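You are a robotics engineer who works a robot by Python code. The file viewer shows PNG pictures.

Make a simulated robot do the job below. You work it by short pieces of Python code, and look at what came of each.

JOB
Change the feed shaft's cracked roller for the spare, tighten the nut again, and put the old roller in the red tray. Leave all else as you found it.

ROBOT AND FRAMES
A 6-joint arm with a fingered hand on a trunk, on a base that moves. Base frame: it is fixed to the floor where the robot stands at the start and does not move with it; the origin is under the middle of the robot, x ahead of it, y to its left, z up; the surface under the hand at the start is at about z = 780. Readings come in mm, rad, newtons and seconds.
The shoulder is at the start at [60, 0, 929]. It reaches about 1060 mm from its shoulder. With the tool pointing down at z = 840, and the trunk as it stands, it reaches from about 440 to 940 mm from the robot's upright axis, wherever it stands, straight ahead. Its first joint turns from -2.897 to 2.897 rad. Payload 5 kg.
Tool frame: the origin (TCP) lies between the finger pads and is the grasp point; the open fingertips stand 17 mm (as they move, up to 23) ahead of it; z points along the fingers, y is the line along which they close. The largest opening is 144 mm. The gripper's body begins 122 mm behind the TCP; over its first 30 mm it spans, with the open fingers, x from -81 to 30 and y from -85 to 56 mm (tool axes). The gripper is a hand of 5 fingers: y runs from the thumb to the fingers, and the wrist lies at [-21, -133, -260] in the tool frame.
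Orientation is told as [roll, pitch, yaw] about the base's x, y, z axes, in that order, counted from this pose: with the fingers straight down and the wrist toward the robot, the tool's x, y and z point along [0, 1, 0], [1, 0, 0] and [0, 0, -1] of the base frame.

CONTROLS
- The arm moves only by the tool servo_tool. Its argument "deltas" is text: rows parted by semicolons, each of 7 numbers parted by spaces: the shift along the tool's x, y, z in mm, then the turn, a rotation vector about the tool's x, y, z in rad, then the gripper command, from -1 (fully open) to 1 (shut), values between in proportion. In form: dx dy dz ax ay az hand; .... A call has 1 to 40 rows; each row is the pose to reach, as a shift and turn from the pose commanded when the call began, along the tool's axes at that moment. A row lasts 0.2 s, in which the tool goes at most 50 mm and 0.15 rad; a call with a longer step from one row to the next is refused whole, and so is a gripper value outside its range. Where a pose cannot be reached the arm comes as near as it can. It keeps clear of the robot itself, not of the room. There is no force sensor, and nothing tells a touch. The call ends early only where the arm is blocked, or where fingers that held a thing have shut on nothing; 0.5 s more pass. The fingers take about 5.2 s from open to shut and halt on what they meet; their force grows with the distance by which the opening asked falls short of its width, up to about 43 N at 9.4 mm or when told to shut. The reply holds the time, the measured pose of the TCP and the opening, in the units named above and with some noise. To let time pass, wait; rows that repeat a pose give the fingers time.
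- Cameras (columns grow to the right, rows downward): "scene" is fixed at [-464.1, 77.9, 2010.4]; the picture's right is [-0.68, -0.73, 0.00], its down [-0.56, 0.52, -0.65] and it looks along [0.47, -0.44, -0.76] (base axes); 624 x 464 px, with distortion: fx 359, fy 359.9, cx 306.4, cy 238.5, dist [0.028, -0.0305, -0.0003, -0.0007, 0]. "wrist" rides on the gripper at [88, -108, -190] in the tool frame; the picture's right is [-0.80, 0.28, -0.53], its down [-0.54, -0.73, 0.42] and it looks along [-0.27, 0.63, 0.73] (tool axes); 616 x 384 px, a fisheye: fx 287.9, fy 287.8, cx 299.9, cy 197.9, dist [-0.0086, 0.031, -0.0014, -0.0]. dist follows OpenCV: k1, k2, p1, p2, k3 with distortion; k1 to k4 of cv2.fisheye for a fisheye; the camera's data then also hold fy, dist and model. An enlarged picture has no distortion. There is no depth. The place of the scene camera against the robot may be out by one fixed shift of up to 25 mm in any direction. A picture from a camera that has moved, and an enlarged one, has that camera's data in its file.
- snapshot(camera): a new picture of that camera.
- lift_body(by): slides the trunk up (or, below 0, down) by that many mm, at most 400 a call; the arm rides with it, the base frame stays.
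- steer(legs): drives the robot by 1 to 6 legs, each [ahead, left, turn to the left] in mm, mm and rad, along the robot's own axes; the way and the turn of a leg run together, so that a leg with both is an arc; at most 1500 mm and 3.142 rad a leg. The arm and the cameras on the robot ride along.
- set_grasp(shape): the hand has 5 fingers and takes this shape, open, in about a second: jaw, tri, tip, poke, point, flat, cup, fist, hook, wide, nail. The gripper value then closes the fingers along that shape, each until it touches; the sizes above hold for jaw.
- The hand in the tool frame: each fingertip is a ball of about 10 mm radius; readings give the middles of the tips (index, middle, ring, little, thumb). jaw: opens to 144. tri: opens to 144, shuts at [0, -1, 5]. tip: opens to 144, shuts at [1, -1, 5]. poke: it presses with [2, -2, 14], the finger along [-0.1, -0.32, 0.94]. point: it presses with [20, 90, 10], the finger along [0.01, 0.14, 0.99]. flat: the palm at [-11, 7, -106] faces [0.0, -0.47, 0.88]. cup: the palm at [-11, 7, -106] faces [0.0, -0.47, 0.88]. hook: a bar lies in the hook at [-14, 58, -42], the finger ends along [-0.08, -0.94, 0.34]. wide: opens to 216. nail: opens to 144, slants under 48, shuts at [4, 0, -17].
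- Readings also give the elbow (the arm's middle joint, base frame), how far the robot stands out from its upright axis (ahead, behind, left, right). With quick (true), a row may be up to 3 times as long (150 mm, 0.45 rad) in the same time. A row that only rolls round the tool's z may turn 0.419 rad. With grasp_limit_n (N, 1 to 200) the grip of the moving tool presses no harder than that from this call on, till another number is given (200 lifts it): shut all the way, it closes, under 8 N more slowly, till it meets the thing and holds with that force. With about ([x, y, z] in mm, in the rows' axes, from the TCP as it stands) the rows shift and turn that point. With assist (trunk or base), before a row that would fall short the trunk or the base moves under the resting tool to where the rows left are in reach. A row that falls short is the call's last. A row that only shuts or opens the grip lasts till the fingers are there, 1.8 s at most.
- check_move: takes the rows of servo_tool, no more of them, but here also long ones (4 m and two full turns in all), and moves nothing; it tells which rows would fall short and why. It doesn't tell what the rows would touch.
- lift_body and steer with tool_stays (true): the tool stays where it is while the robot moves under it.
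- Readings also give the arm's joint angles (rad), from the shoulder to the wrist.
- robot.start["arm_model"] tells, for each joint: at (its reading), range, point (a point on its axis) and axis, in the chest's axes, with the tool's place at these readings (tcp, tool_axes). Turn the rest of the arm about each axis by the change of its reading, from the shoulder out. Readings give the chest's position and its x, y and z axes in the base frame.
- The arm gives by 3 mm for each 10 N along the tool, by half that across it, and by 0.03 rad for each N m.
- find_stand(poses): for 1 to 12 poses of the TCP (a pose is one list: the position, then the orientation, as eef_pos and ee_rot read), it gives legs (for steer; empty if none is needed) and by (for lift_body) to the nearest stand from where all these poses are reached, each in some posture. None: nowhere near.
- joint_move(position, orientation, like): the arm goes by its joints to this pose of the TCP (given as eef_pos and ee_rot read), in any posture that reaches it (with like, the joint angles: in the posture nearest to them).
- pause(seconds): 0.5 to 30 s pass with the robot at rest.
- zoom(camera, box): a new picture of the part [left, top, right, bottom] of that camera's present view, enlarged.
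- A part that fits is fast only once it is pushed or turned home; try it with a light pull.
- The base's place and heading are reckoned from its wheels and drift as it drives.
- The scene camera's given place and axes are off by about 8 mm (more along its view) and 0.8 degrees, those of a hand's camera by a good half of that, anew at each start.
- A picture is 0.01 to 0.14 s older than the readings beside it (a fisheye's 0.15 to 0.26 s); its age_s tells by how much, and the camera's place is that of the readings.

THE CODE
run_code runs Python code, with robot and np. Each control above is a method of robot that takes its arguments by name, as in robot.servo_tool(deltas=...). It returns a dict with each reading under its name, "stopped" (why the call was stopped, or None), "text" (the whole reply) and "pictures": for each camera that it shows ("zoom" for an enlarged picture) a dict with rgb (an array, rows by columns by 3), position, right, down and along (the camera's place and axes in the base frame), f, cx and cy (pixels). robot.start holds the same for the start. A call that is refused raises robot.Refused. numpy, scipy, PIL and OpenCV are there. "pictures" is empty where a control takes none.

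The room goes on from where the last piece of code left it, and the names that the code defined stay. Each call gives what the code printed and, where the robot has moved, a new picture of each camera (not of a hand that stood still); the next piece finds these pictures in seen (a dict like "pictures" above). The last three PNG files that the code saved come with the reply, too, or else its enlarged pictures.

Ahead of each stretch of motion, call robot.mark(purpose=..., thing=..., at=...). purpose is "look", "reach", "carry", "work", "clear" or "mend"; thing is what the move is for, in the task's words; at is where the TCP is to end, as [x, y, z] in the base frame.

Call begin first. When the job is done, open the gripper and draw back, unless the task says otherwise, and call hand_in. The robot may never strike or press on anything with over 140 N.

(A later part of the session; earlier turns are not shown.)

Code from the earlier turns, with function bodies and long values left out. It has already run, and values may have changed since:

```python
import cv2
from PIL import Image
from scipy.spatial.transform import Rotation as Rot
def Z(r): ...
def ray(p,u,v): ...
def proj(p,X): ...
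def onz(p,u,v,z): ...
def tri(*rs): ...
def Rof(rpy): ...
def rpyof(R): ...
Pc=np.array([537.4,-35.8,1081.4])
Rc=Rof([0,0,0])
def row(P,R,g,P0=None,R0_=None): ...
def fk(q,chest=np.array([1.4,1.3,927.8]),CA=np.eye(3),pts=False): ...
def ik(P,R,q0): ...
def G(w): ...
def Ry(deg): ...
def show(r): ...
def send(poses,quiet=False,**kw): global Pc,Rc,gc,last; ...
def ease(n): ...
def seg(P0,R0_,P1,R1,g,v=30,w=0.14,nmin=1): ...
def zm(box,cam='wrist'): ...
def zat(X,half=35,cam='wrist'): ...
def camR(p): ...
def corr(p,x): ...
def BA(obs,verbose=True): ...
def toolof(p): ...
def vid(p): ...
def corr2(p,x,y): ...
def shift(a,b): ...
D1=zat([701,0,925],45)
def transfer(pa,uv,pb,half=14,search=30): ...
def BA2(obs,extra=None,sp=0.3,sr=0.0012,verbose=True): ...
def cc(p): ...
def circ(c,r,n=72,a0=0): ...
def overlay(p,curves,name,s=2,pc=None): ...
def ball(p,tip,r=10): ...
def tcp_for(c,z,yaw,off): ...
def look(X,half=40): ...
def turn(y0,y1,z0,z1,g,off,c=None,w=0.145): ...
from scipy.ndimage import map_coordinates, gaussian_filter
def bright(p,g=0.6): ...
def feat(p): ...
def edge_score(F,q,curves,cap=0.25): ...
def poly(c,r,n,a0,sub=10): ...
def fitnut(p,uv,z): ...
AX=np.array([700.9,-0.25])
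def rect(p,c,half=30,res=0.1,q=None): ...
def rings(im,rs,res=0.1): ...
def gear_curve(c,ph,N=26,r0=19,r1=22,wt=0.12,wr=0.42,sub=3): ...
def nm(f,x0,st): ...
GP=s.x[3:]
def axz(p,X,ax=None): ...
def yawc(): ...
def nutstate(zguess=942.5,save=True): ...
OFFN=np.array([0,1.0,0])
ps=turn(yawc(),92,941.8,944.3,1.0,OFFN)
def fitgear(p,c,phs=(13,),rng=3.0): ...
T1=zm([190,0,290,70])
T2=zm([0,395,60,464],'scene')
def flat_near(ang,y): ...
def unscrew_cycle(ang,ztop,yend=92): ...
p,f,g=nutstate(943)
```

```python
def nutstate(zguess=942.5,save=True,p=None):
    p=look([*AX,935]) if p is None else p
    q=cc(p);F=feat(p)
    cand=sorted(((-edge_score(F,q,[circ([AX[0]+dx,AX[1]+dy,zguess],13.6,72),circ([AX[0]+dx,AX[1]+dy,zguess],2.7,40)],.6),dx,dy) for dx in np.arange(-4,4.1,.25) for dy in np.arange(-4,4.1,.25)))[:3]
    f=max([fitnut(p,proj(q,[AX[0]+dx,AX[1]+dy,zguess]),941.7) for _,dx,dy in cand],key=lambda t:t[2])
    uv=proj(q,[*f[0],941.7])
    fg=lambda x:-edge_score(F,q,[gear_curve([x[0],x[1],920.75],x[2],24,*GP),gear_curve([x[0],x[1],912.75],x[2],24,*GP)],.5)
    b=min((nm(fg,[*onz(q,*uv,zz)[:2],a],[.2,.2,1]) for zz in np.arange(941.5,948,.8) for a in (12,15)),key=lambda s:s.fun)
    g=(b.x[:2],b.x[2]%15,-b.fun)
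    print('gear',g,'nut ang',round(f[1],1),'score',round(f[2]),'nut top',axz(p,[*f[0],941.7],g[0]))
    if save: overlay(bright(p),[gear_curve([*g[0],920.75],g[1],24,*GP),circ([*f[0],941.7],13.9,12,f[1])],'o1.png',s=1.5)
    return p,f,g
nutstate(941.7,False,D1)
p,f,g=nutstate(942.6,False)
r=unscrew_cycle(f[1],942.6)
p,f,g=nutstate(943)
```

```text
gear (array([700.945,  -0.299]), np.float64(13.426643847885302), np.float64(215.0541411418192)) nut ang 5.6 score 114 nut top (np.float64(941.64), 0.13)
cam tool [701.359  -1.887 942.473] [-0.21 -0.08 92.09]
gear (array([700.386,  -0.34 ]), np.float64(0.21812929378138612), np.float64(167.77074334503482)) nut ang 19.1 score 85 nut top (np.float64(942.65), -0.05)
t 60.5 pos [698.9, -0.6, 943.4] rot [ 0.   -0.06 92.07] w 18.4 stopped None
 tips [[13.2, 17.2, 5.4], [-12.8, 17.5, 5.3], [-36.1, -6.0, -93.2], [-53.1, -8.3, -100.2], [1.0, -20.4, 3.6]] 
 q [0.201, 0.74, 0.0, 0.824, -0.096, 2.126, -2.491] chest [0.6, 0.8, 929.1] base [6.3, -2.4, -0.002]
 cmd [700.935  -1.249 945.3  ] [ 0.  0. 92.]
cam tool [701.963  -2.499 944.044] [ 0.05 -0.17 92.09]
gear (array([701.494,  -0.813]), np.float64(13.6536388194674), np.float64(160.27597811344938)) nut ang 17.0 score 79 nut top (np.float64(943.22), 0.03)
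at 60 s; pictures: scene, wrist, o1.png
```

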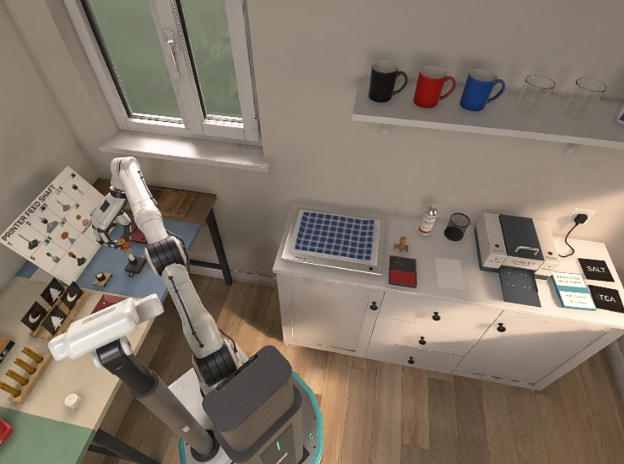

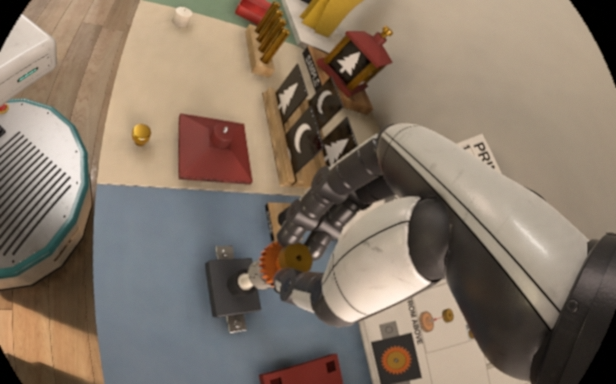

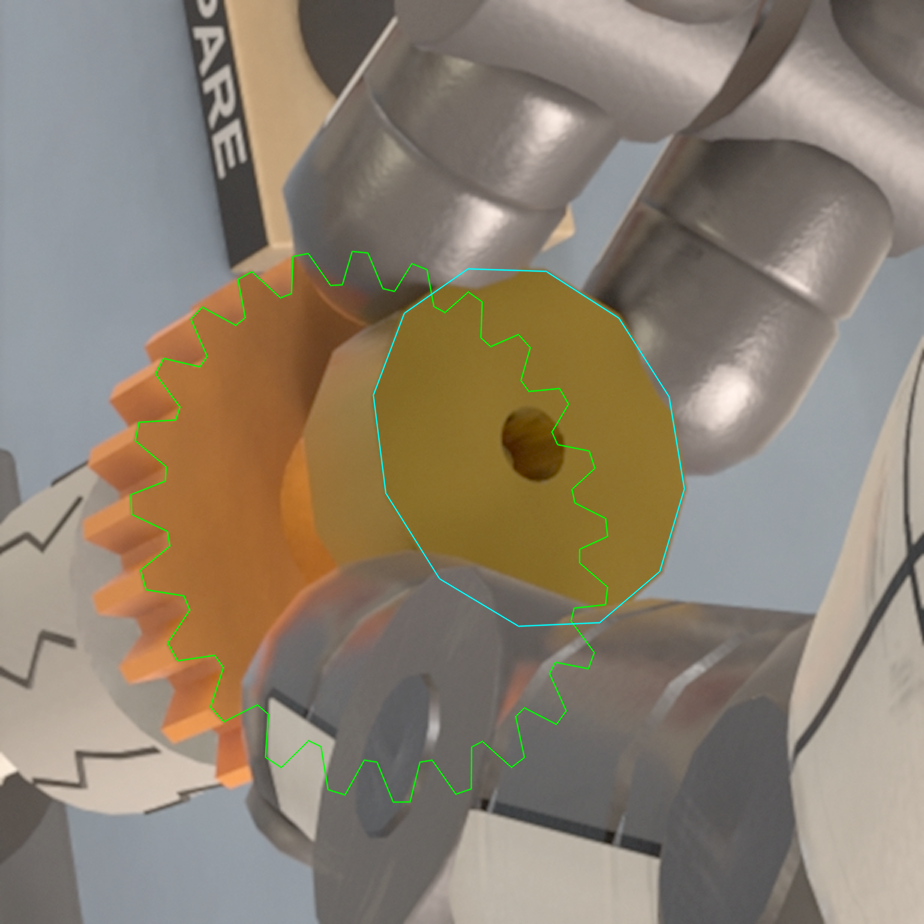

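```python
r=unscrew_cycle(f[1],942.8)
p,f,g=nutstate(943.5)
```

```text
t 74.9 pos [698.9, -0.4, 944.0] rot [-0.29 -0.11 91.96] w 17.4 stopped None
 tips [[13.0, 14.9, 6.6], [-12.4, 16.7, 4.9], [-35.0, -5.3, -92.5], [-51.9, -8.0, -99.7], [-0.3, -21.0, 3.8]] 
 q [0.199, 0.735, 0.0, 0.833, -0.091, 2.115, -2.485] chest [0.7, 0.8, 929.2] base [6.3, -2.4, -0.002]
 cmd [700.935  -1.249 945.5  ] [ 0.  0. 92.]
cam tool [701.565  -0.97  943.309] [-0.12 -0.06 91.93]
gear (array([700.765,  -0.301]), np.float64(0.10649642219711097), np.float64(162.77991259923363)) nut ang 16.9 score 81 nut top (np.float64(943.28), 0.02)
at 75 s; pictures: scene, wrist, o1.png
```

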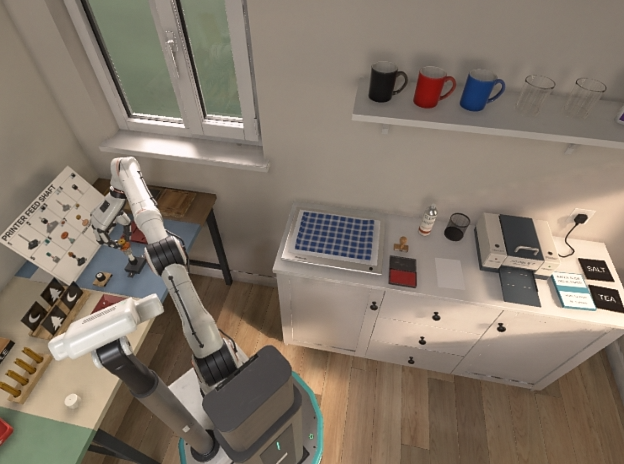

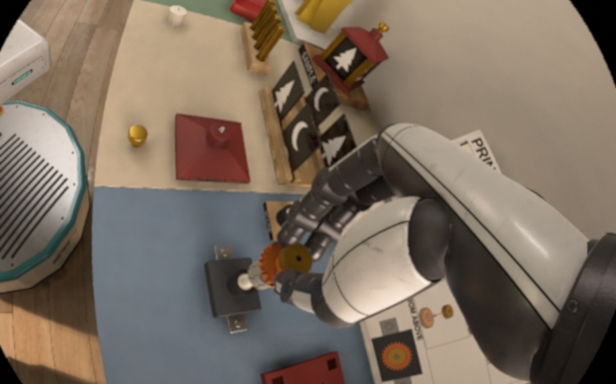

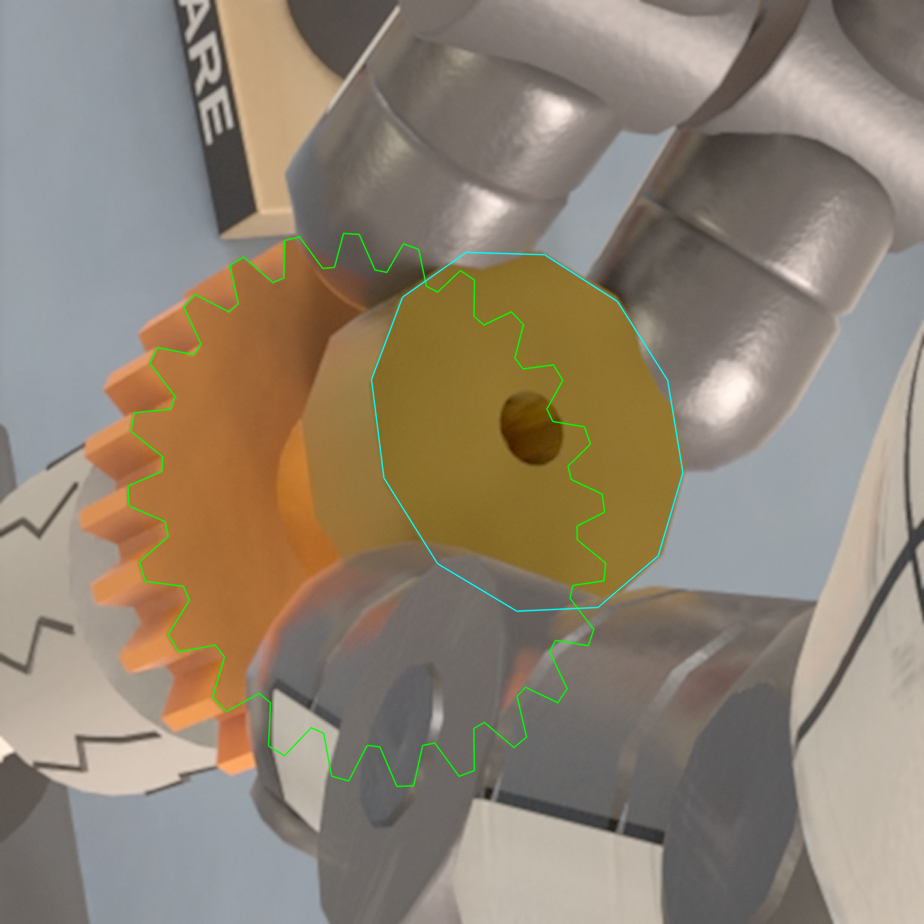

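```python
r=unscrew_cycle(f[1],943.2)
p,f,g=nutstate(944)
```

```text
t 89.7 pos [699.3, -0.7, 944.5] rot [-0.17 -0.34 91.67] w 19.4 stopped None
 tips [[12.7, 17.0, 5.0], [-12.4, 17.3, 4.8], [-35.5, -5.8, -92.8], [-53.3, -8.3, -100.7], [-0.2, -20.8, 3.6]] 
 q [0.201, 0.733, 0.0, 0.834, -0.086, 2.114, -2.482] chest [0.8, 0.7, 929.1] base [6.3, -2.4, -0.002]
 cmd [700.935  -1.249 945.9  ] [ 0.  0. 92.]
cam tool [701.837  -1.736 944.379] [-0.03 -0.23 91.73]
gear (array([701.112,  -0.481]), np.float64(0.02266722504675478), np.float64(158.62105064166636)) nut ang 19.0 score 78 nut top (np.float64(944.06), 0.01)
at 90 s; pictures: scene, wrist, o1.png
```

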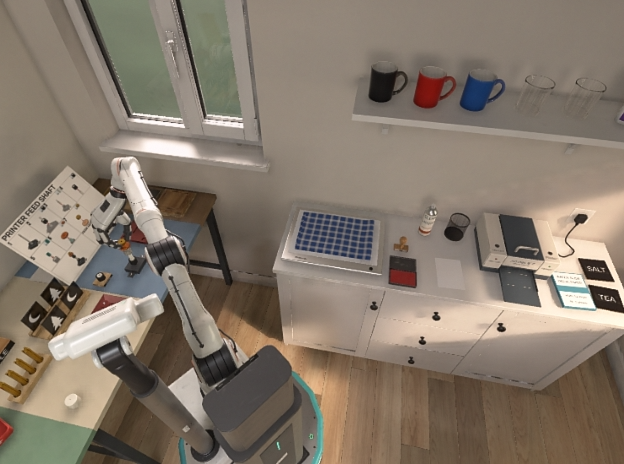

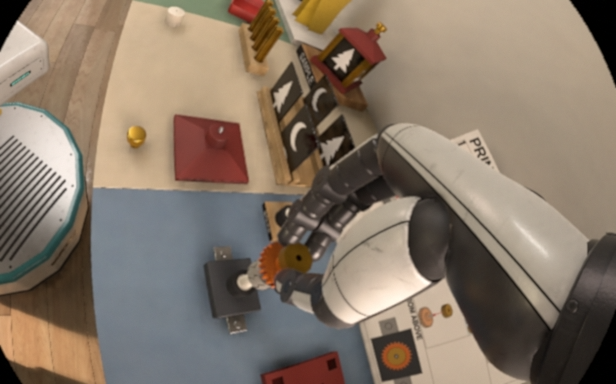

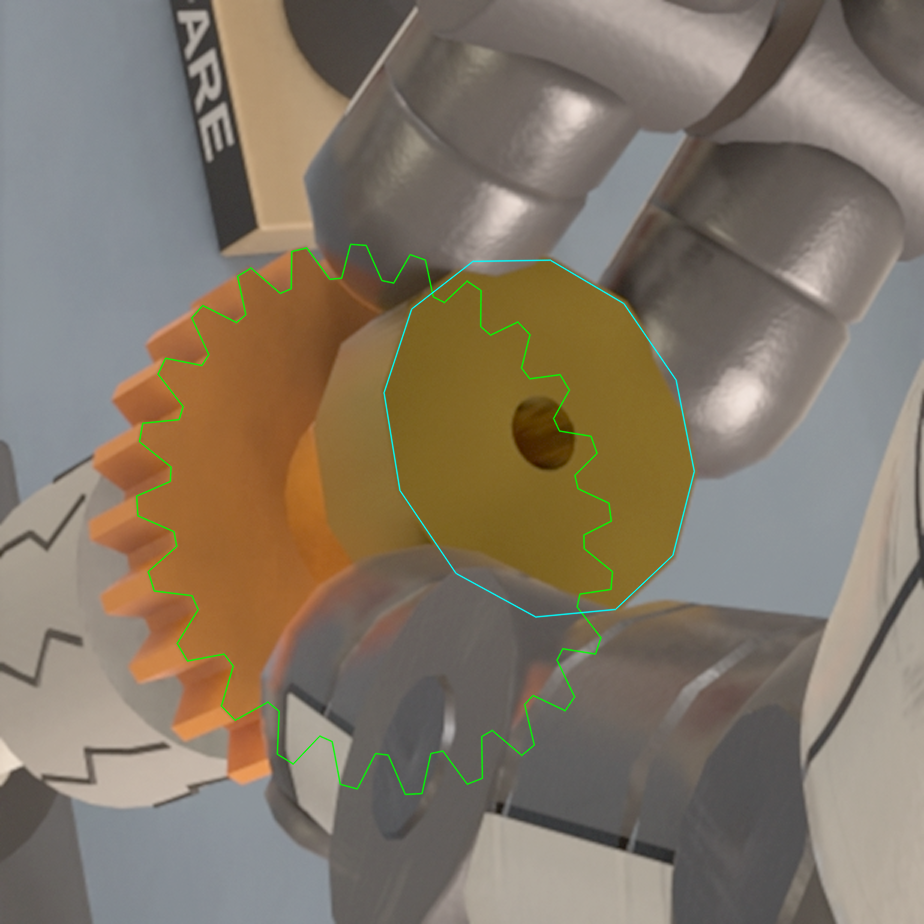

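```python
P=Pc+[0,0,3]
robot.mark(purpose='work',thing='nut',at=P.tolist())
r=send(seg(Pc,Rc,P,Rc,1.0,nmin=2))
p,f,g=nutstate(945)
```

```text
t 90.4 pos [699.1, -1.1, 945.6] rot [ 0.06 -0.23 91.67] w 18.9 stopped None
 tips [[12.7, 17.0, 5.0], [-12.4, 17.3, 4.8], [-35.5, -5.8, -92.8], [-53.3, -8.3, -100.7], [-0.2, -20.8, 3.6]] 
 q [0.201, 0.738, 0.0, 0.826, -0.093, 2.124, -2.482] chest [0.9, 0.8, 929.1] base [6.3, -2.4, -0.002]
 cmd [700.935  -1.249 948.9  ] [ 0.  0. 92.]
cam tool [702.027  -1.853 944.757] [ 0.03 -0.16 91.74]
gear (array([701.133,  -0.505]), np.float64(13.368316333429053), np.float64(155.4202147634751)) nut ang 18.8 score 76 nut top (np.float64(944.07), 0.06)
at 90 s; pictures: scene, wrist, o1.png
```

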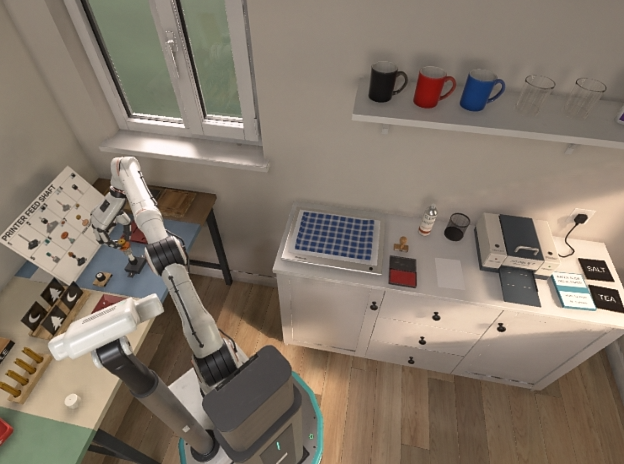

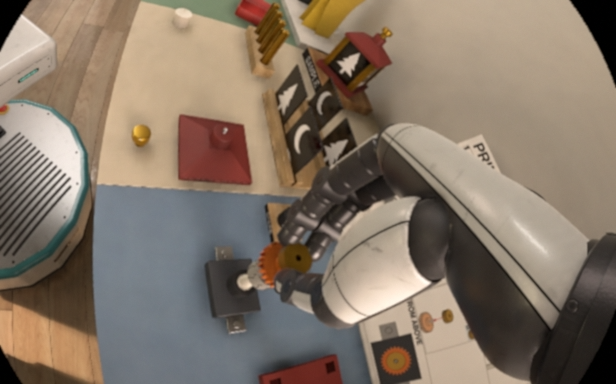

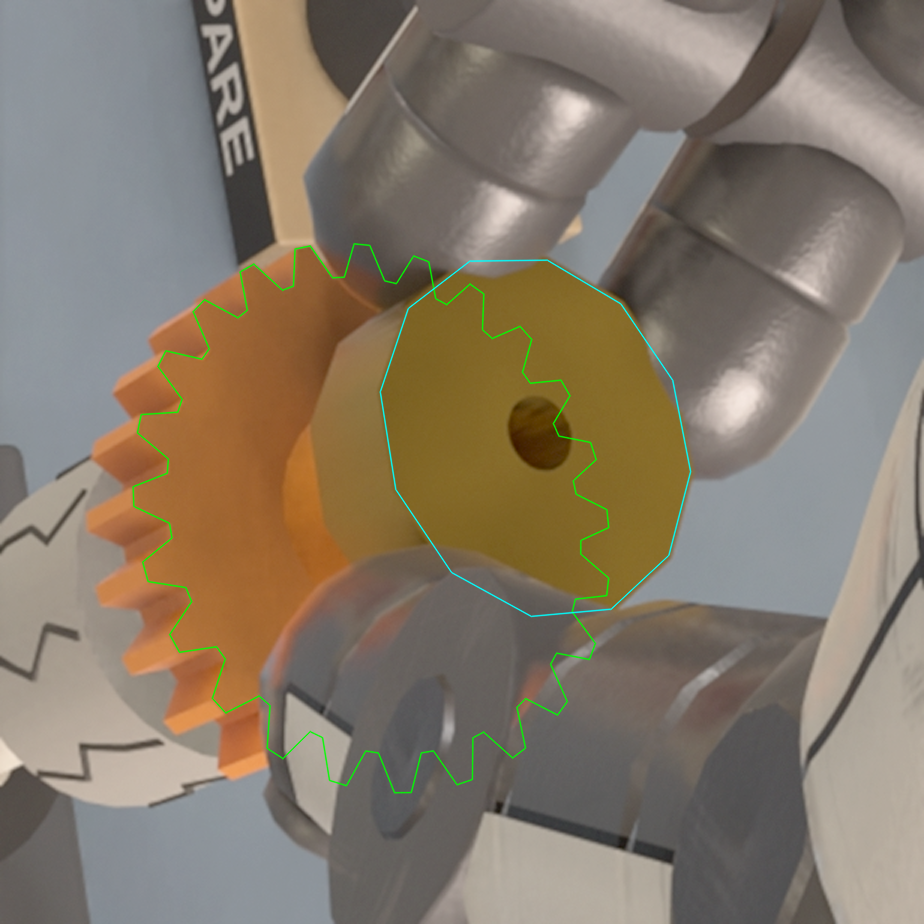

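```python
def unscrew_cycle(ang,ztop,yend=92,pull=3.5):
    y0=flat_near(ang,-91)
    P=np.r_[Pc[:2],ztop]
    ps=turn(yawc(),y0,ztop,ztop-0.3,G(42),OFFN)
    robot.mark(purpose='reach',thing='nut',at=ps[-1][0].tolist())
    r=send([(P,Rc,1.0),(P,Rc,G(42))]+ps,quiet=True)
    if r['stopped']: return r
    ps=turn(y0,yend,ztop-0.3,ztop+pull,1.0,OFFN)
    robot.mark(purpose='work',thing='nut',at=ps[-1][0].tolist())
    return send([(Pc,Rc,1.0)]+ps)
r=unscrew_cycle(f[1],943.7)
p,f,g=nutstate(944.5)
```

```text
t 104.8 pos [699.8, -1.0, 944.4] rot [-0.11 -0.11 91.85] w 18.4 stopped None
 tips [[13.7, 17.0, 5.6], [-10.8, 18.7, 5.1], [-34.5, -6.1, -92.9], [-52.8, -8.5, -100.1], [-0.5, -19.6, 3.7]] 
 q [0.202, 0.738, 0.0, 0.827, -0.093, 2.121, -2.485] chest [0.7, 0.9, 929.2] base [6.3, -2.4, -0.002]
 cmd [700.935  -1.249 947.2  ] [ 0.  0. 92.]
cam tool [701.771  -2.154 944.497] [-0.13 -0.1  91.78]
gear (array([700.633,   0.113]), np.float64(14.073124444783765), np.float64(153.79065916232153)) nut ang 19.5 score 79 nut top (np.float64(944.49), 0.07)
at 105 s; pictures: scene, wrist, o1.png
```

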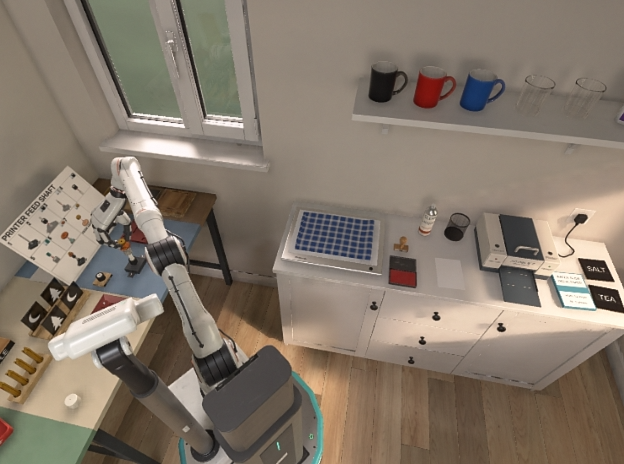

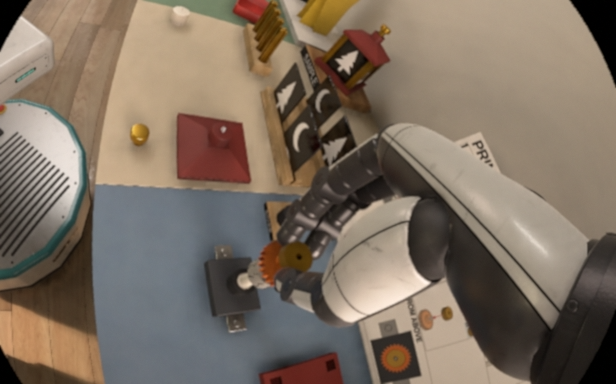

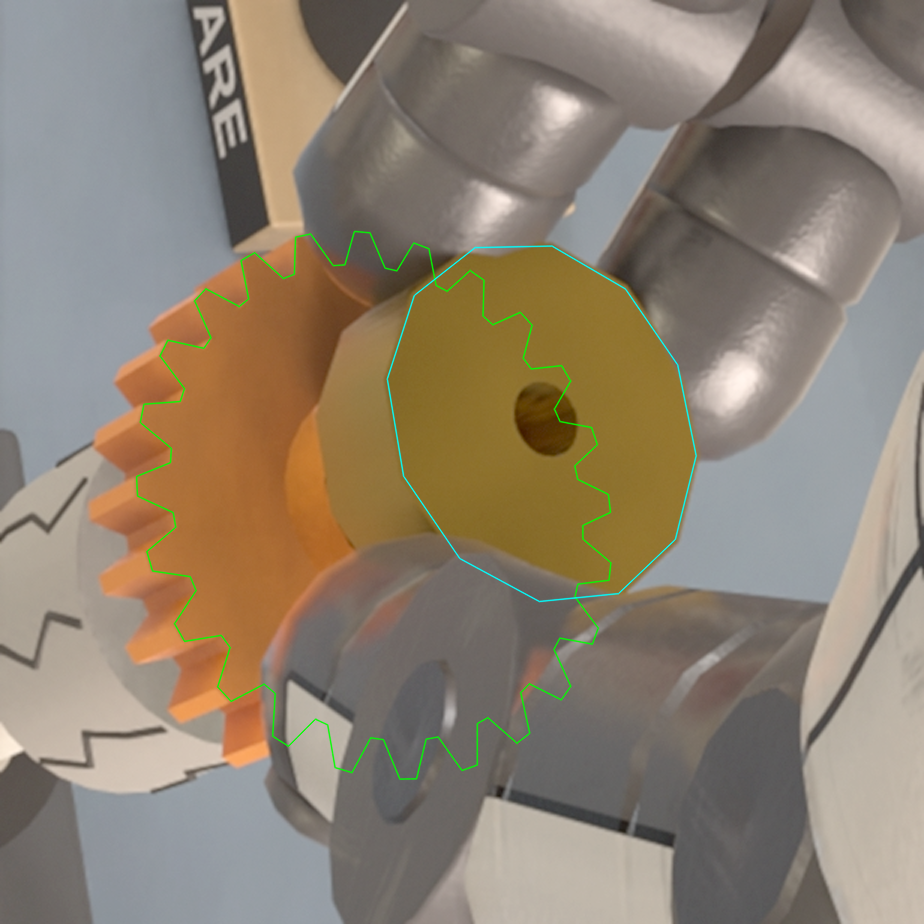

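```python
nst=7
def loop_unscrew(n):
    global nst,p,f,g,r
    for i in range(n):
        zt=941.6+0.4*nst
        r=unscrew_cycle(f[1],zt-0.3);nst+=1
        p,f,g=nutstate(zt+0.8)
        top=axz(p,[*f[0],941.7],g[0])[0];print('== stroke',nst,'top',top,'expected',round(zt+0.4,2),'lag',round(Pc[2]-toolof(p)[0][2],2))
        if r['stopped'] or abs(top-(zt+0.4))>0.7 or not 15<r['width']<23: break
loop_unscrew(3)
```

```text
t 119.0 pos [700.5, -1.4, 944.9] rot [-0.06 -0.17 91.85] w 16.7 stopped None
 tips [[13.2, 18.0, 6.2], [-11.4, 18.9, 5.8], [-35.5, -5.8, -92.7], [-51.8, -7.9, -99.8], [-0.5, -19.0, 4.2]] 
 q [0.202, 0.742, 0.0, 0.819, -0.098, 2.131, -2.487] chest [0.7, 0.7, 929.2] base [6.3, -2.4, -0.002]
 cmd [700.935  -1.249 947.6  ] [ 0.  0. 92.]
cam tool [702.148  -2.757 945.203] [ 0.09 -0.18 91.82]
gear (array([701.198,   0.067]), np.float64(13.989592361892813), np.float64(153.15728952263922)) nut ang 18.2 score 76 nut top (np.float64(944.83), 0.18)
== stroke 8 top 944.83 expected 944.8 lag 2.4
t 133.5 pos [700.9, -1.0, 948.2] rot [-0.29 -0.29 92.02] w 18.0 stopped None
 tips [[12.8, 16.7, 4.5], [-12.0, 17.3, 6.5], [-36.5, -5.8, -93.9], [-53.3, -6.7, -100.6], [0.5, -19.9, 4.0]] 
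 q [0.202, 0.74, 0.0, 0.813, -0.098, 2.138, -2.494] chest [0.7, 0.7, 929.2] base [6.3, -2.4, -0.002]
 cmd [700.935  -1.249 948.   ] [ 0.  0. 92.]
cam tool [701.349  -2.361 948.932] [-0.21 -0.37 92.12]
gear (array([700.132,  -0.355]), np.float64(13.552991981354218), np.float64(165.86007145304936)) nut ang 29.4 score 68 nut top (np.float64(949.8), 1.01)
== stroke 9 top 949.8 expected 945.2 lag -0.93
at 133 s; pictures: scene, wrist, o1.png
```

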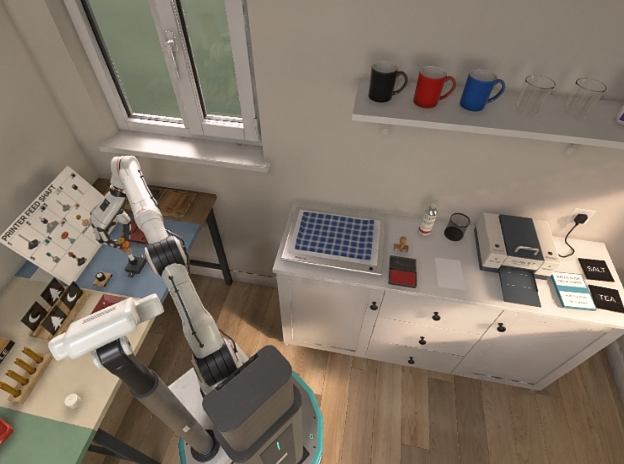

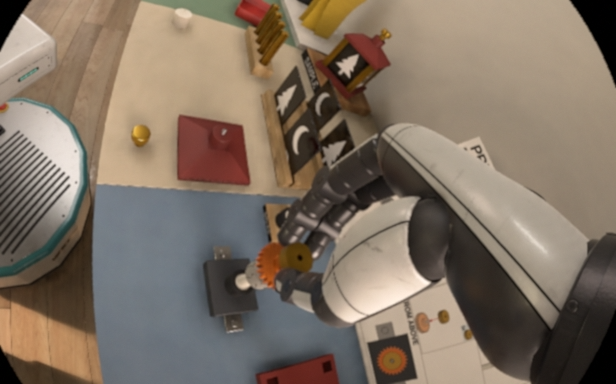

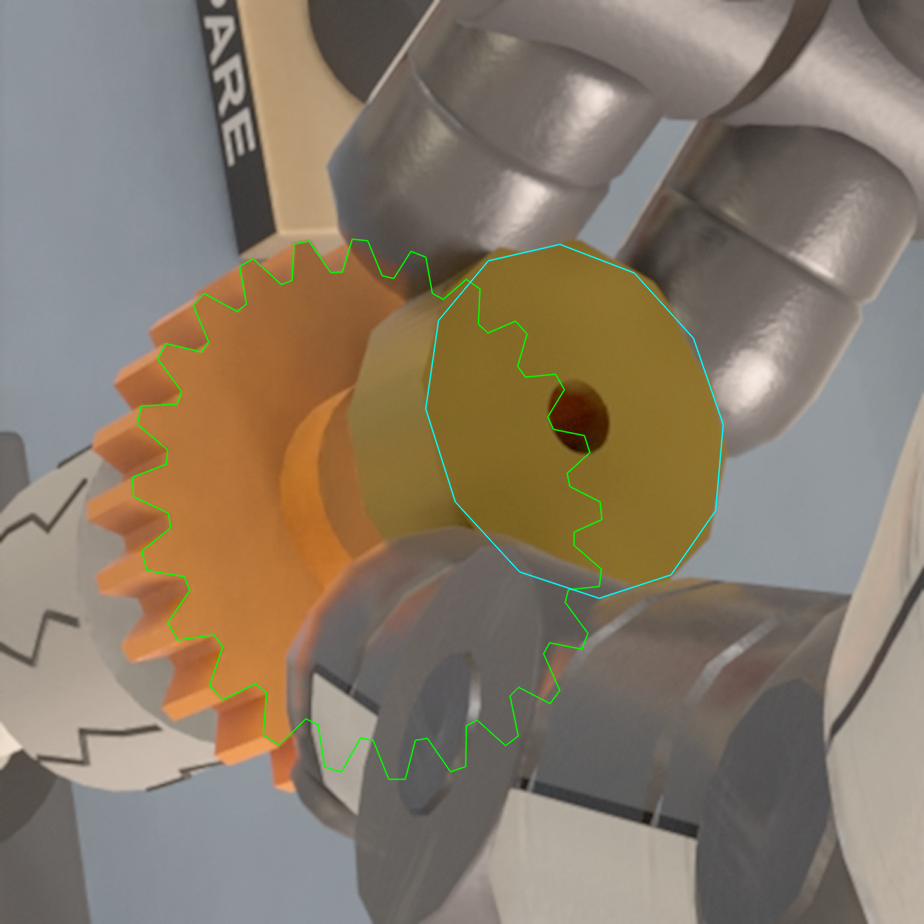

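```python
from scipy.interpolate import PchipInterpolator
def path(wps,g):
    """wps: list of (pos, yaw, rows); smooth curve from the present command"""
    T=np.cumsum([0]+[w[2] for w in wps]);V=np.array([np.r_[Pc,np.degrees(rpyof(Rc))]]+[np.r_[w[0],([0,0,w[1]] if np.isscalar(w[1]) else w[1])] for w in wps])
    I=PchipInterpolator(np.r_[-1,T,T[-1]+1],np.vstack([V[0],V,V[-1]]))
    out=[(I(t)[:3],Rof(np.radians(I(t)[3:])),g(t) if callable(g) else g) for t in range(1,T[-1]+1)]
    a=[(Pc,Rc,0)]+out
    ms=max(np.linalg.norm(x[0]-y[0]) for x,y in zip(a,a[1:]));mr=max(np.linalg.norm(Rot.from_matrix(x[1].T@y[1]).as_rotvec()) for x,y in zip(a,a[1:]))
    assert ms<=49.5 and mr<=0.149,(ms,mr)
    return out
TZ=779.5
NP=np.array([640.,-95.])
ps=path([([*Pc[:2],968],92,4),([655,-72,965],22,11),([*NP,900],0,6),([*NP,806],0,7)],1.0)
robot.mark(purpose='carry',thing='nut',at=[*NP,795])
r=send(ps)
N1=look(Pc,45)
Image.fromarray(bright(N1)['rgb']).save('o1.png')
```

```text
Traceback (most recent call last):
  File "code38", line 14, in <module>
    ps=path([([*Pc[:2],968],92,4),([655,-72,965],22,11),([*NP,900],0,6),([*NP,806],0,7)],1.0)
  File "code38", line 10, in path
    assert ms<=49.5 and mr<=0.149,(ms,mr)
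           ^^^^^^^^^^^^^^^^^^^^^^
AssertionError: (np.float64(17.87337940015584), np.float64(0.150171477665349))
at 133 s; pictures: none, as the robot has not moved
```

```python
ps=path([([*Pc[:2],968],92,4),([655,-72,965],22,12),([*NP,900],0,6),([*NP,806],0,7)],1.0)
robot.mark(purpose='carry',thing='nut',at=[*NP,795])
r=send(ps)
N1=look(Pc,45)
Image.fromarray(bright(N1)['rgb']).save('o1.png')
```

```text
t 140.2 pos [639.5, -94.5, 807.8] rot [-0.11 -0.06  0.  ] w 17.8 stopped None
 tips [[13.1, 15.4, 5.3], [-11.7, 17.3, 6.6], [-36.5, -5.8, -93.9], [-53.3, -6.7, -100.6], [0.5, -19.9, 4.0]] 
 q [0.255, 0.176, 0.0, 2.0, 0.33, 0.424, -0.724] chest [0.3, 0.6, 928.4] base [6.3, -2.4, -0.002]
 cmd [640. -95. 806.] [0. 0. 0.]
cam tool [640.461 -95.498 807.324] [ 0.1  -0.04  0.02]
at 140 s; pictures: scene, wrist, o1.png
```

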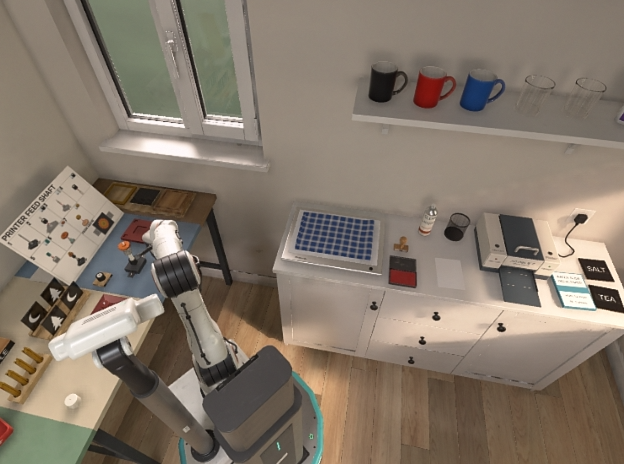

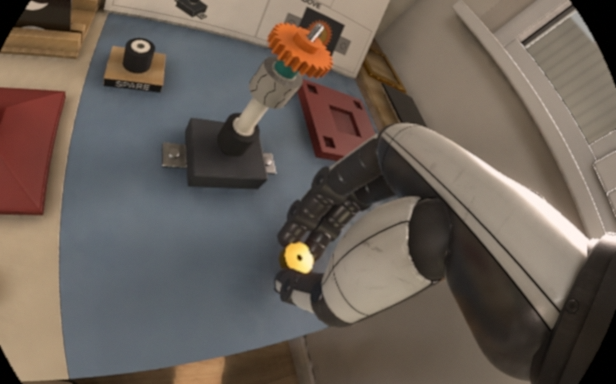

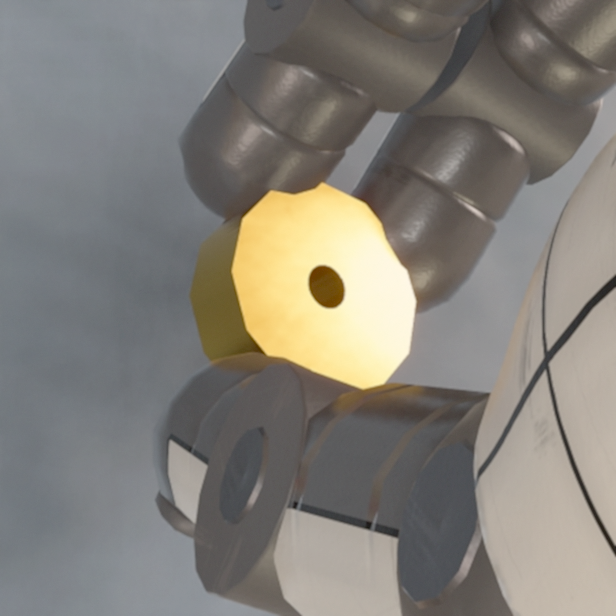

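```python
r=send(seg(Pc,Rc,[*NP,794],Rc,1.0,v=5))
robot.mark(purpose='clear',thing='nut',at=[*NP,794])
r=send([(Pc,Rc,G(44))])
N2=look(Pc,45)
H1=zm([255,10,345,100]);H2=zm([215,55,315,155]);H3=zm([155,105,285,200])
Image.fromarray(bright(N2)['rgb']).save('o1.png')
overlay(H1,[circ([*AX,930.75],9),gear_curve([*AX,920.75],13.3,24,*GP),circ([*AX,937.7],2.5),circ([*AX,896.75],7.5),circ([*AX,896.25],15)],'o2.png')
overlay(H2,[circ([*AX,896.25],15),circ([*AX,872.25],15),circ([*AX,831.75],7)],'o3.png')
```

```text
t 141.1 pos [640.1, -95.4, 797.0] rot [-0.11 -0.17  0.  ] w 17.8 stopped None
 tips [[13.1, 15.4, 5.3], [-12.1, 16.8, 4.2], [-36.5, -5.8, -93.9], [-53.3, -6.7, -100.6], [-0.5, -20.7, 4.9]] 
 q [0.255, 0.192, 0.0, 2.012, 0.374, 0.393, -0.756] chest [0.0, 0.7, 928.6] base [6.3, -2.4, -0.002]
 cmd [640. -95. 794.] [0. 0. 0.]
t 143.4 pos [640.1, -95.6, 796.7] rot [ 0.11 -0.17  0.  ] w 38.8 stopped None
 tips [[12.4, 28.2, 5.3], [-13.2, 28.9, 4.7], [-35.3, -10.3, -80.7], [-52.0, -11.4, -90.6], [1.0, -26.1, 3.5]] 
 q [0.255, 0.192, 0.0, 2.012, 0.38, 0.391, -0.761] chest [0.0, 0.6, 928.4] base [6.3, -2.4, -0.002]
 cmd [640. -95. 794.] [0. 0. 0.]
cam tool [639.855 -96.017 796.662] [ 0.05 -0.18  0.04]
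at 143 s; pictures: scene, wrist, o1.png, o2.png, o3.png
```

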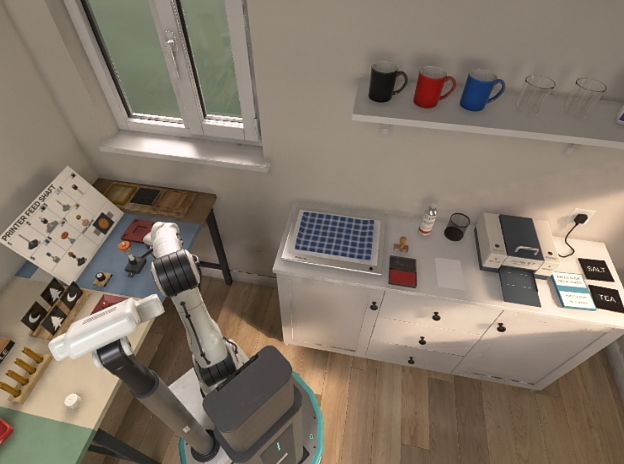

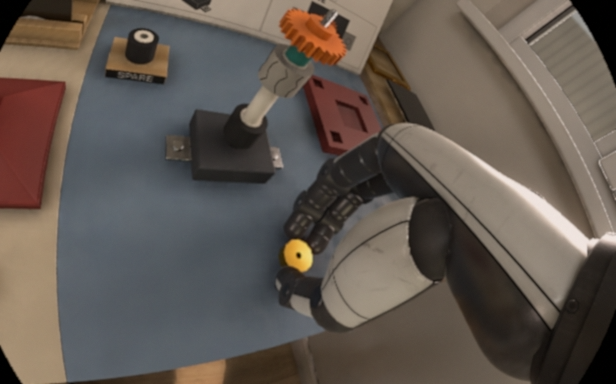

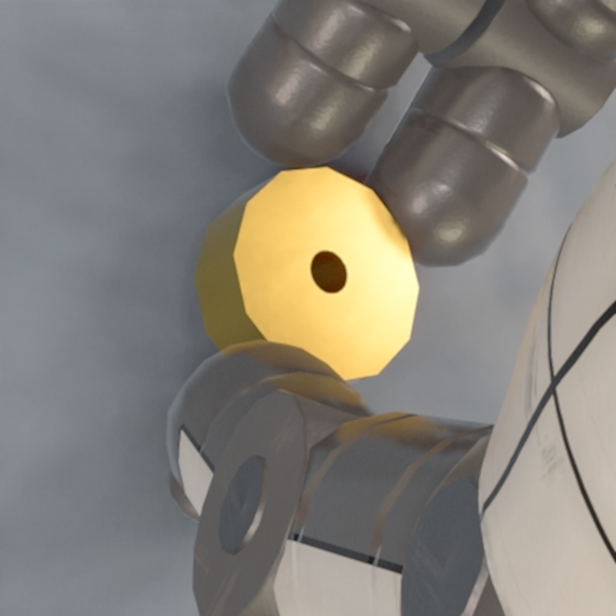

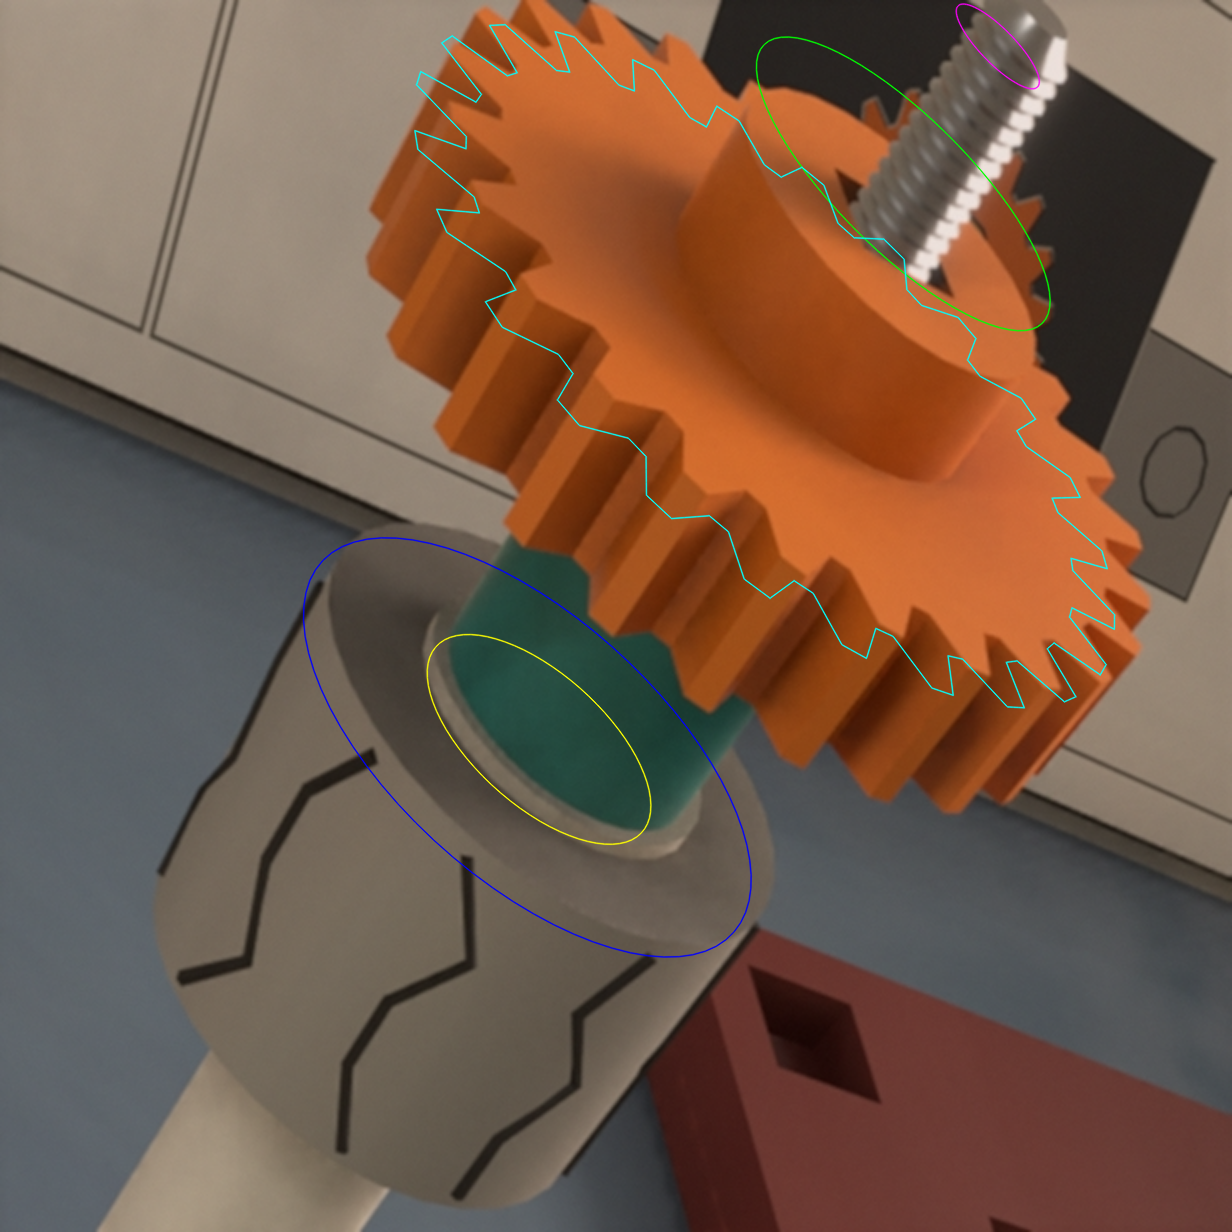

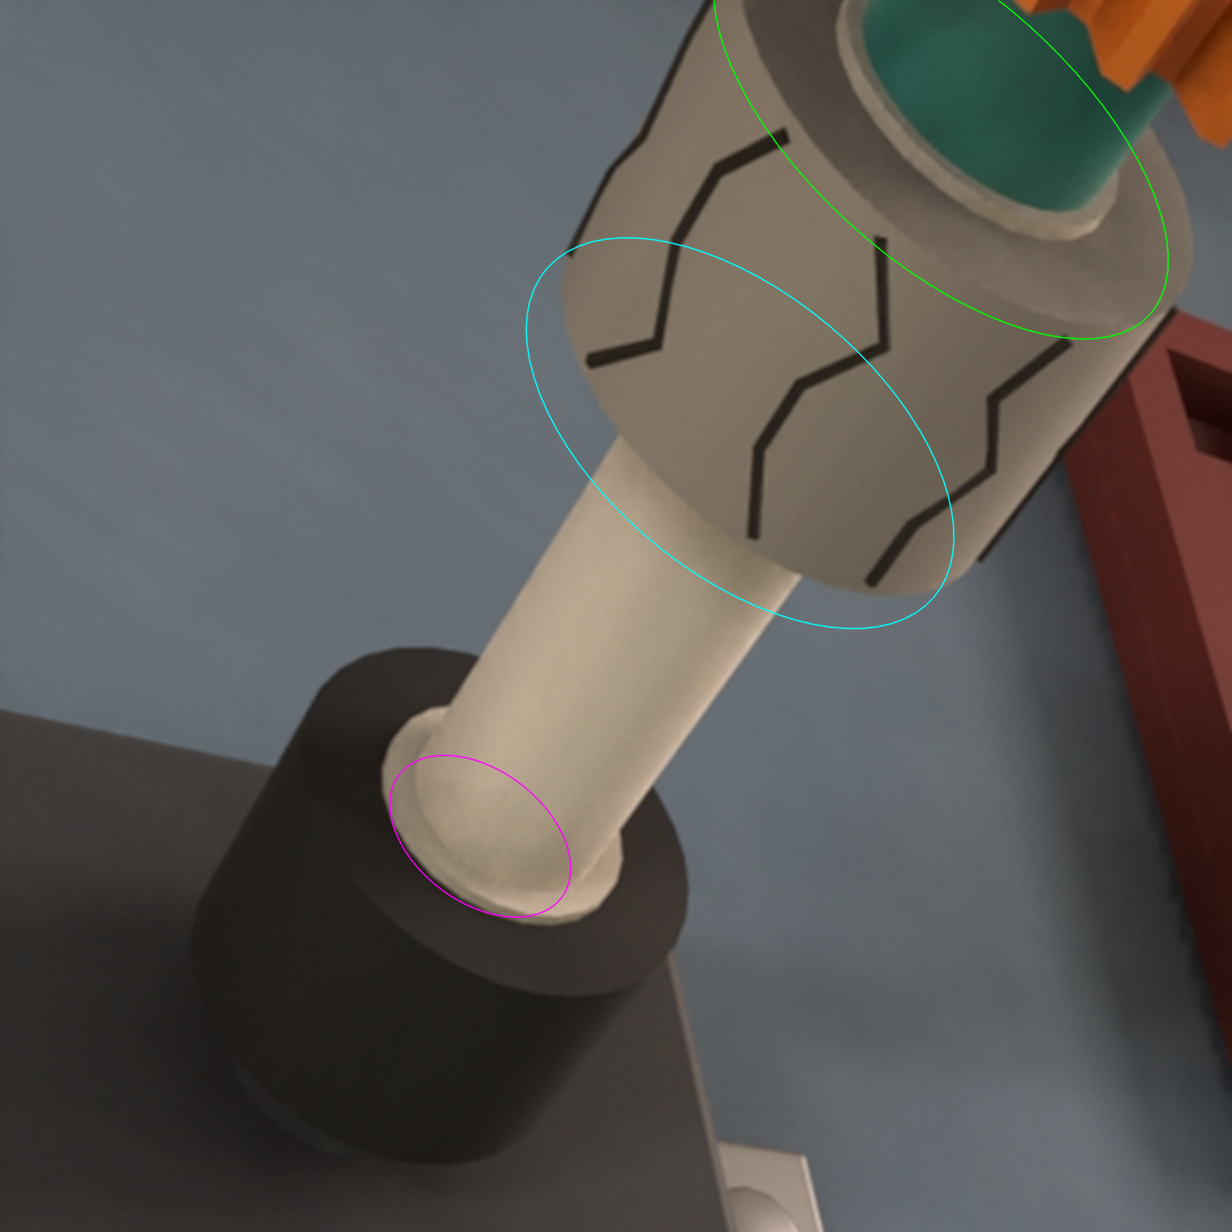

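```python
def nutmodel(x,h=11,r=13.9):
    R=Rot.from_rotvec(np.radians([x[4],x[5],0])).as_matrix()
    cs=[poly([0,0,0],r,12,x[3]),circ([0,0,0],2.65,30),poly([0,0,-h],r,12,x[3],5)]
    return [c@R.T+x[:3] for c in cs]
def fitnut6(p,uv,zs,h=11):
    F=feat(p);q=cc(p);o_,d=ray(q,*uv);e1=np.cross(d,[0,0,1]);e1/=np.linalg.norm(e1);e2=np.cross(d,e1)
    def X(y): return np.r_[o_+d*y[0]+e1*y[1]+e2*y[2],y[3:]]
    f=lambda y:-edge_score(F,q,nutmodel(X(y),h),.6)
    res=[nm(f,[(z-o_[2])/d[2],0,0,a,0,0],[2,.2,.2,2,2,2]) for z in zs for a in range(0,30,10)]
    b=min(res,key=lambda s:s.fun);b=nm(f,b.x,[1,.1,.1,1,1,1]);return X(b.x),-b.fun
for h in (9,10,11,12): print(h,fitnut6(D1,(375.6,267.6),[941.7],h))
x1,s=fitnut6(N1,(326,286),[804,808,812],10);print(x1,s)
x2,s=fitnut6(N2,(328,272),[789,793,797],10);print(x2,s)
overlay(bright(N2),nutmodel(x2,10)+[ball(N2,r['fingertips'][i]) for i in (0,1,4)],'o1.png')
```

```text
9 (array([701.97 ,   1.137, 944.365,   5.704,   0.964,  -0.855]), np.float64(122.10255438150443))
10 (array([701.413,   0.471, 943.057,   6.016,   0.406,  -0.246]), np.float64(125.75134149287368))
11 (array([700.62 ,  -0.475, 941.194,   5.601,  -0.576,   0.744]), np.float64(122.54232069392155))
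12 (array([701.288,   0.304, 942.733,   5.657,  -0.115,  -0.338]), np.float64(121.33228820423531))
[641.276 -94.369 808.961  -8.099  -0.523   3.655] 128.61947936261632
[642.872 -94.342 796.804  21.365  -0.38    0.232] 144.4696487797687
at 143 s; pictures: o1.png
```

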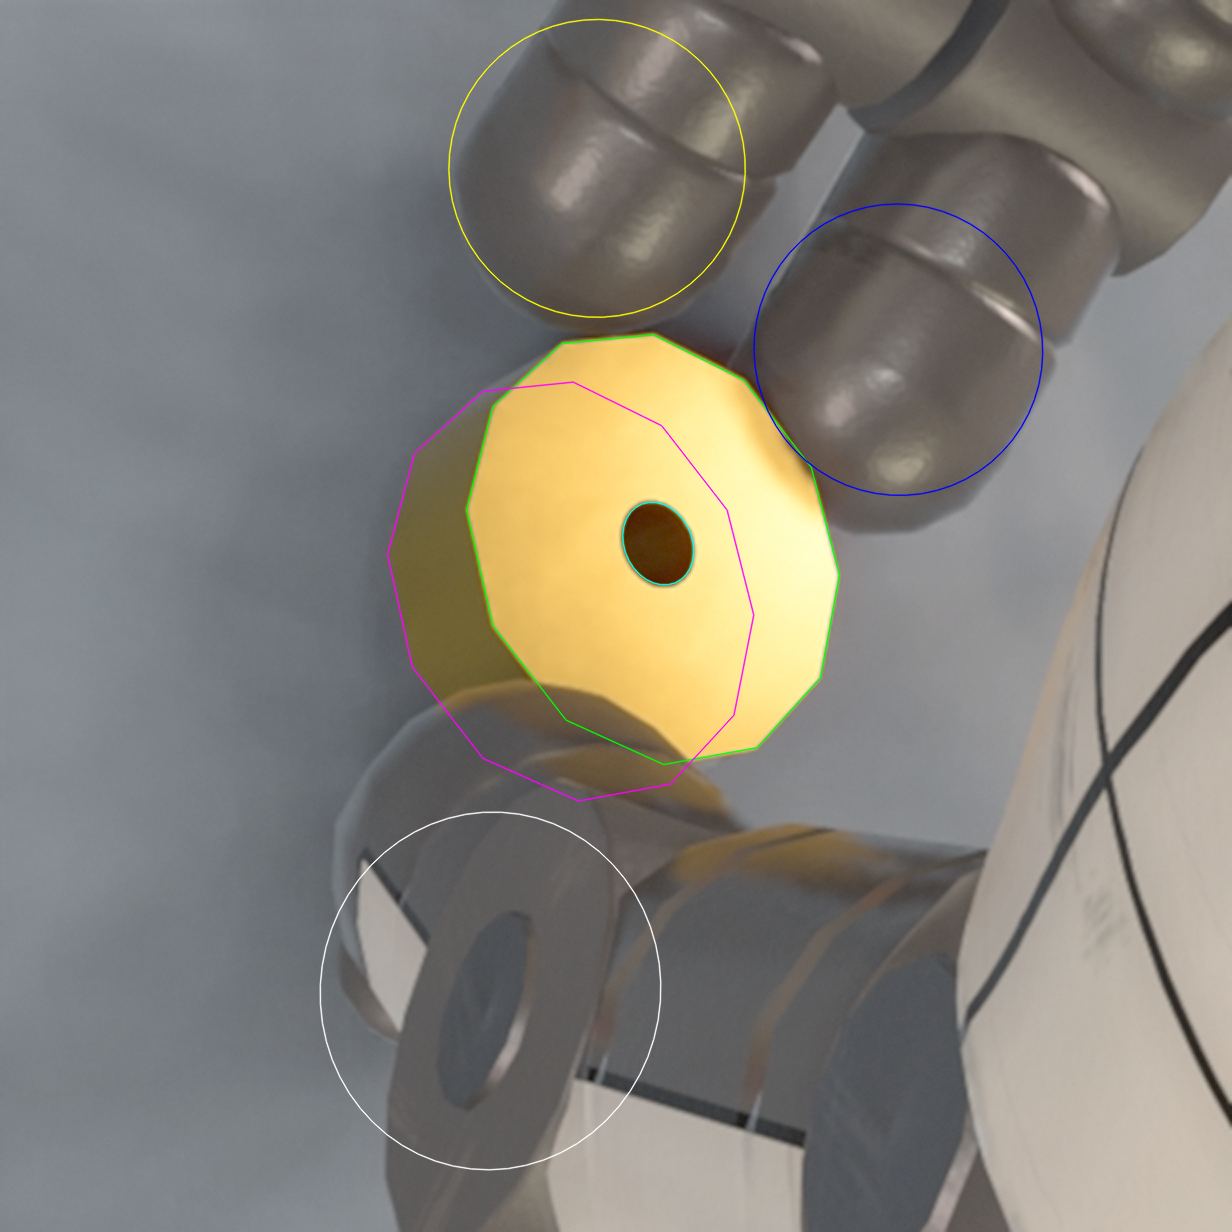

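```python
r=robot.pause(seconds=0.5);show(r)
N3=look(Pc,45)
H1=zm([262,0,352,90]);H2=zm([215,55,315,155]);H3=zm([155,105,295,200]);H4=zm([100,20,175,95]);H5=zm([295,70,385,160])
def darkhole(p,uv,R=60):
    g=cv2.cvtColor(p['rgb'],cv2.COLOR_RGB2GRAY).astype(float);d=gaussian_filter(g,10)-gaussian_filter(g,22)
    yy,xx=np.mgrid[:g.shape[0],:g.shape[1]];d[(xx-uv[0])**2+(yy-uv[1])**2>R*R]=1e9
    j,i=np.unravel_index(d.argmin(),d.shape);return i,j
uv=darkhole(N3,(310,280));x3,s=fitnut6(N3,uv,[789,793,797],10);print(uv,x3,s)
overlay(bright(N3),nutmodel(x3,10)+[ball(N3,r['fingertips'][i]) for i in (0,1,4)],'o1.png',s=1.5)
Image.fromarray(np.vstack([np.hstack([H1['rgb'],H3['rgb']]),np.hstack([H4['rgb'],H5['rgb']])])).save('o2.png')
```

```text
t 143.9 pos [640.9, -94.2, 797.7] rot [ 0.11 -0.17  0.11] w 45.8 stopped None
 tips [[14.2, 33.9, 5.3], [-12.7, 32.5, 5.0], [-35.0, -10.0, -78.4], [-51.8, -11.5, -88.2], [0.0, -36.7, 4.2]] 
 q [0.257, 0.192, 0.0, 2.012, 0.379, 0.394, -0.759] chest [0.0, 0.6, 928.4] base [6.3, -2.4, -0.002]
cam tool [639.441 -95.539 798.018] [ 0.1  -0.2  -0.01]
(np.int64(319), np.int64(272)) [642.855 -93.613 796.113  21.546   0.006  -0.69 ] 161.2094863662664
at 144 s; pictures: scene, wrist, o1.png, o2.png
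```

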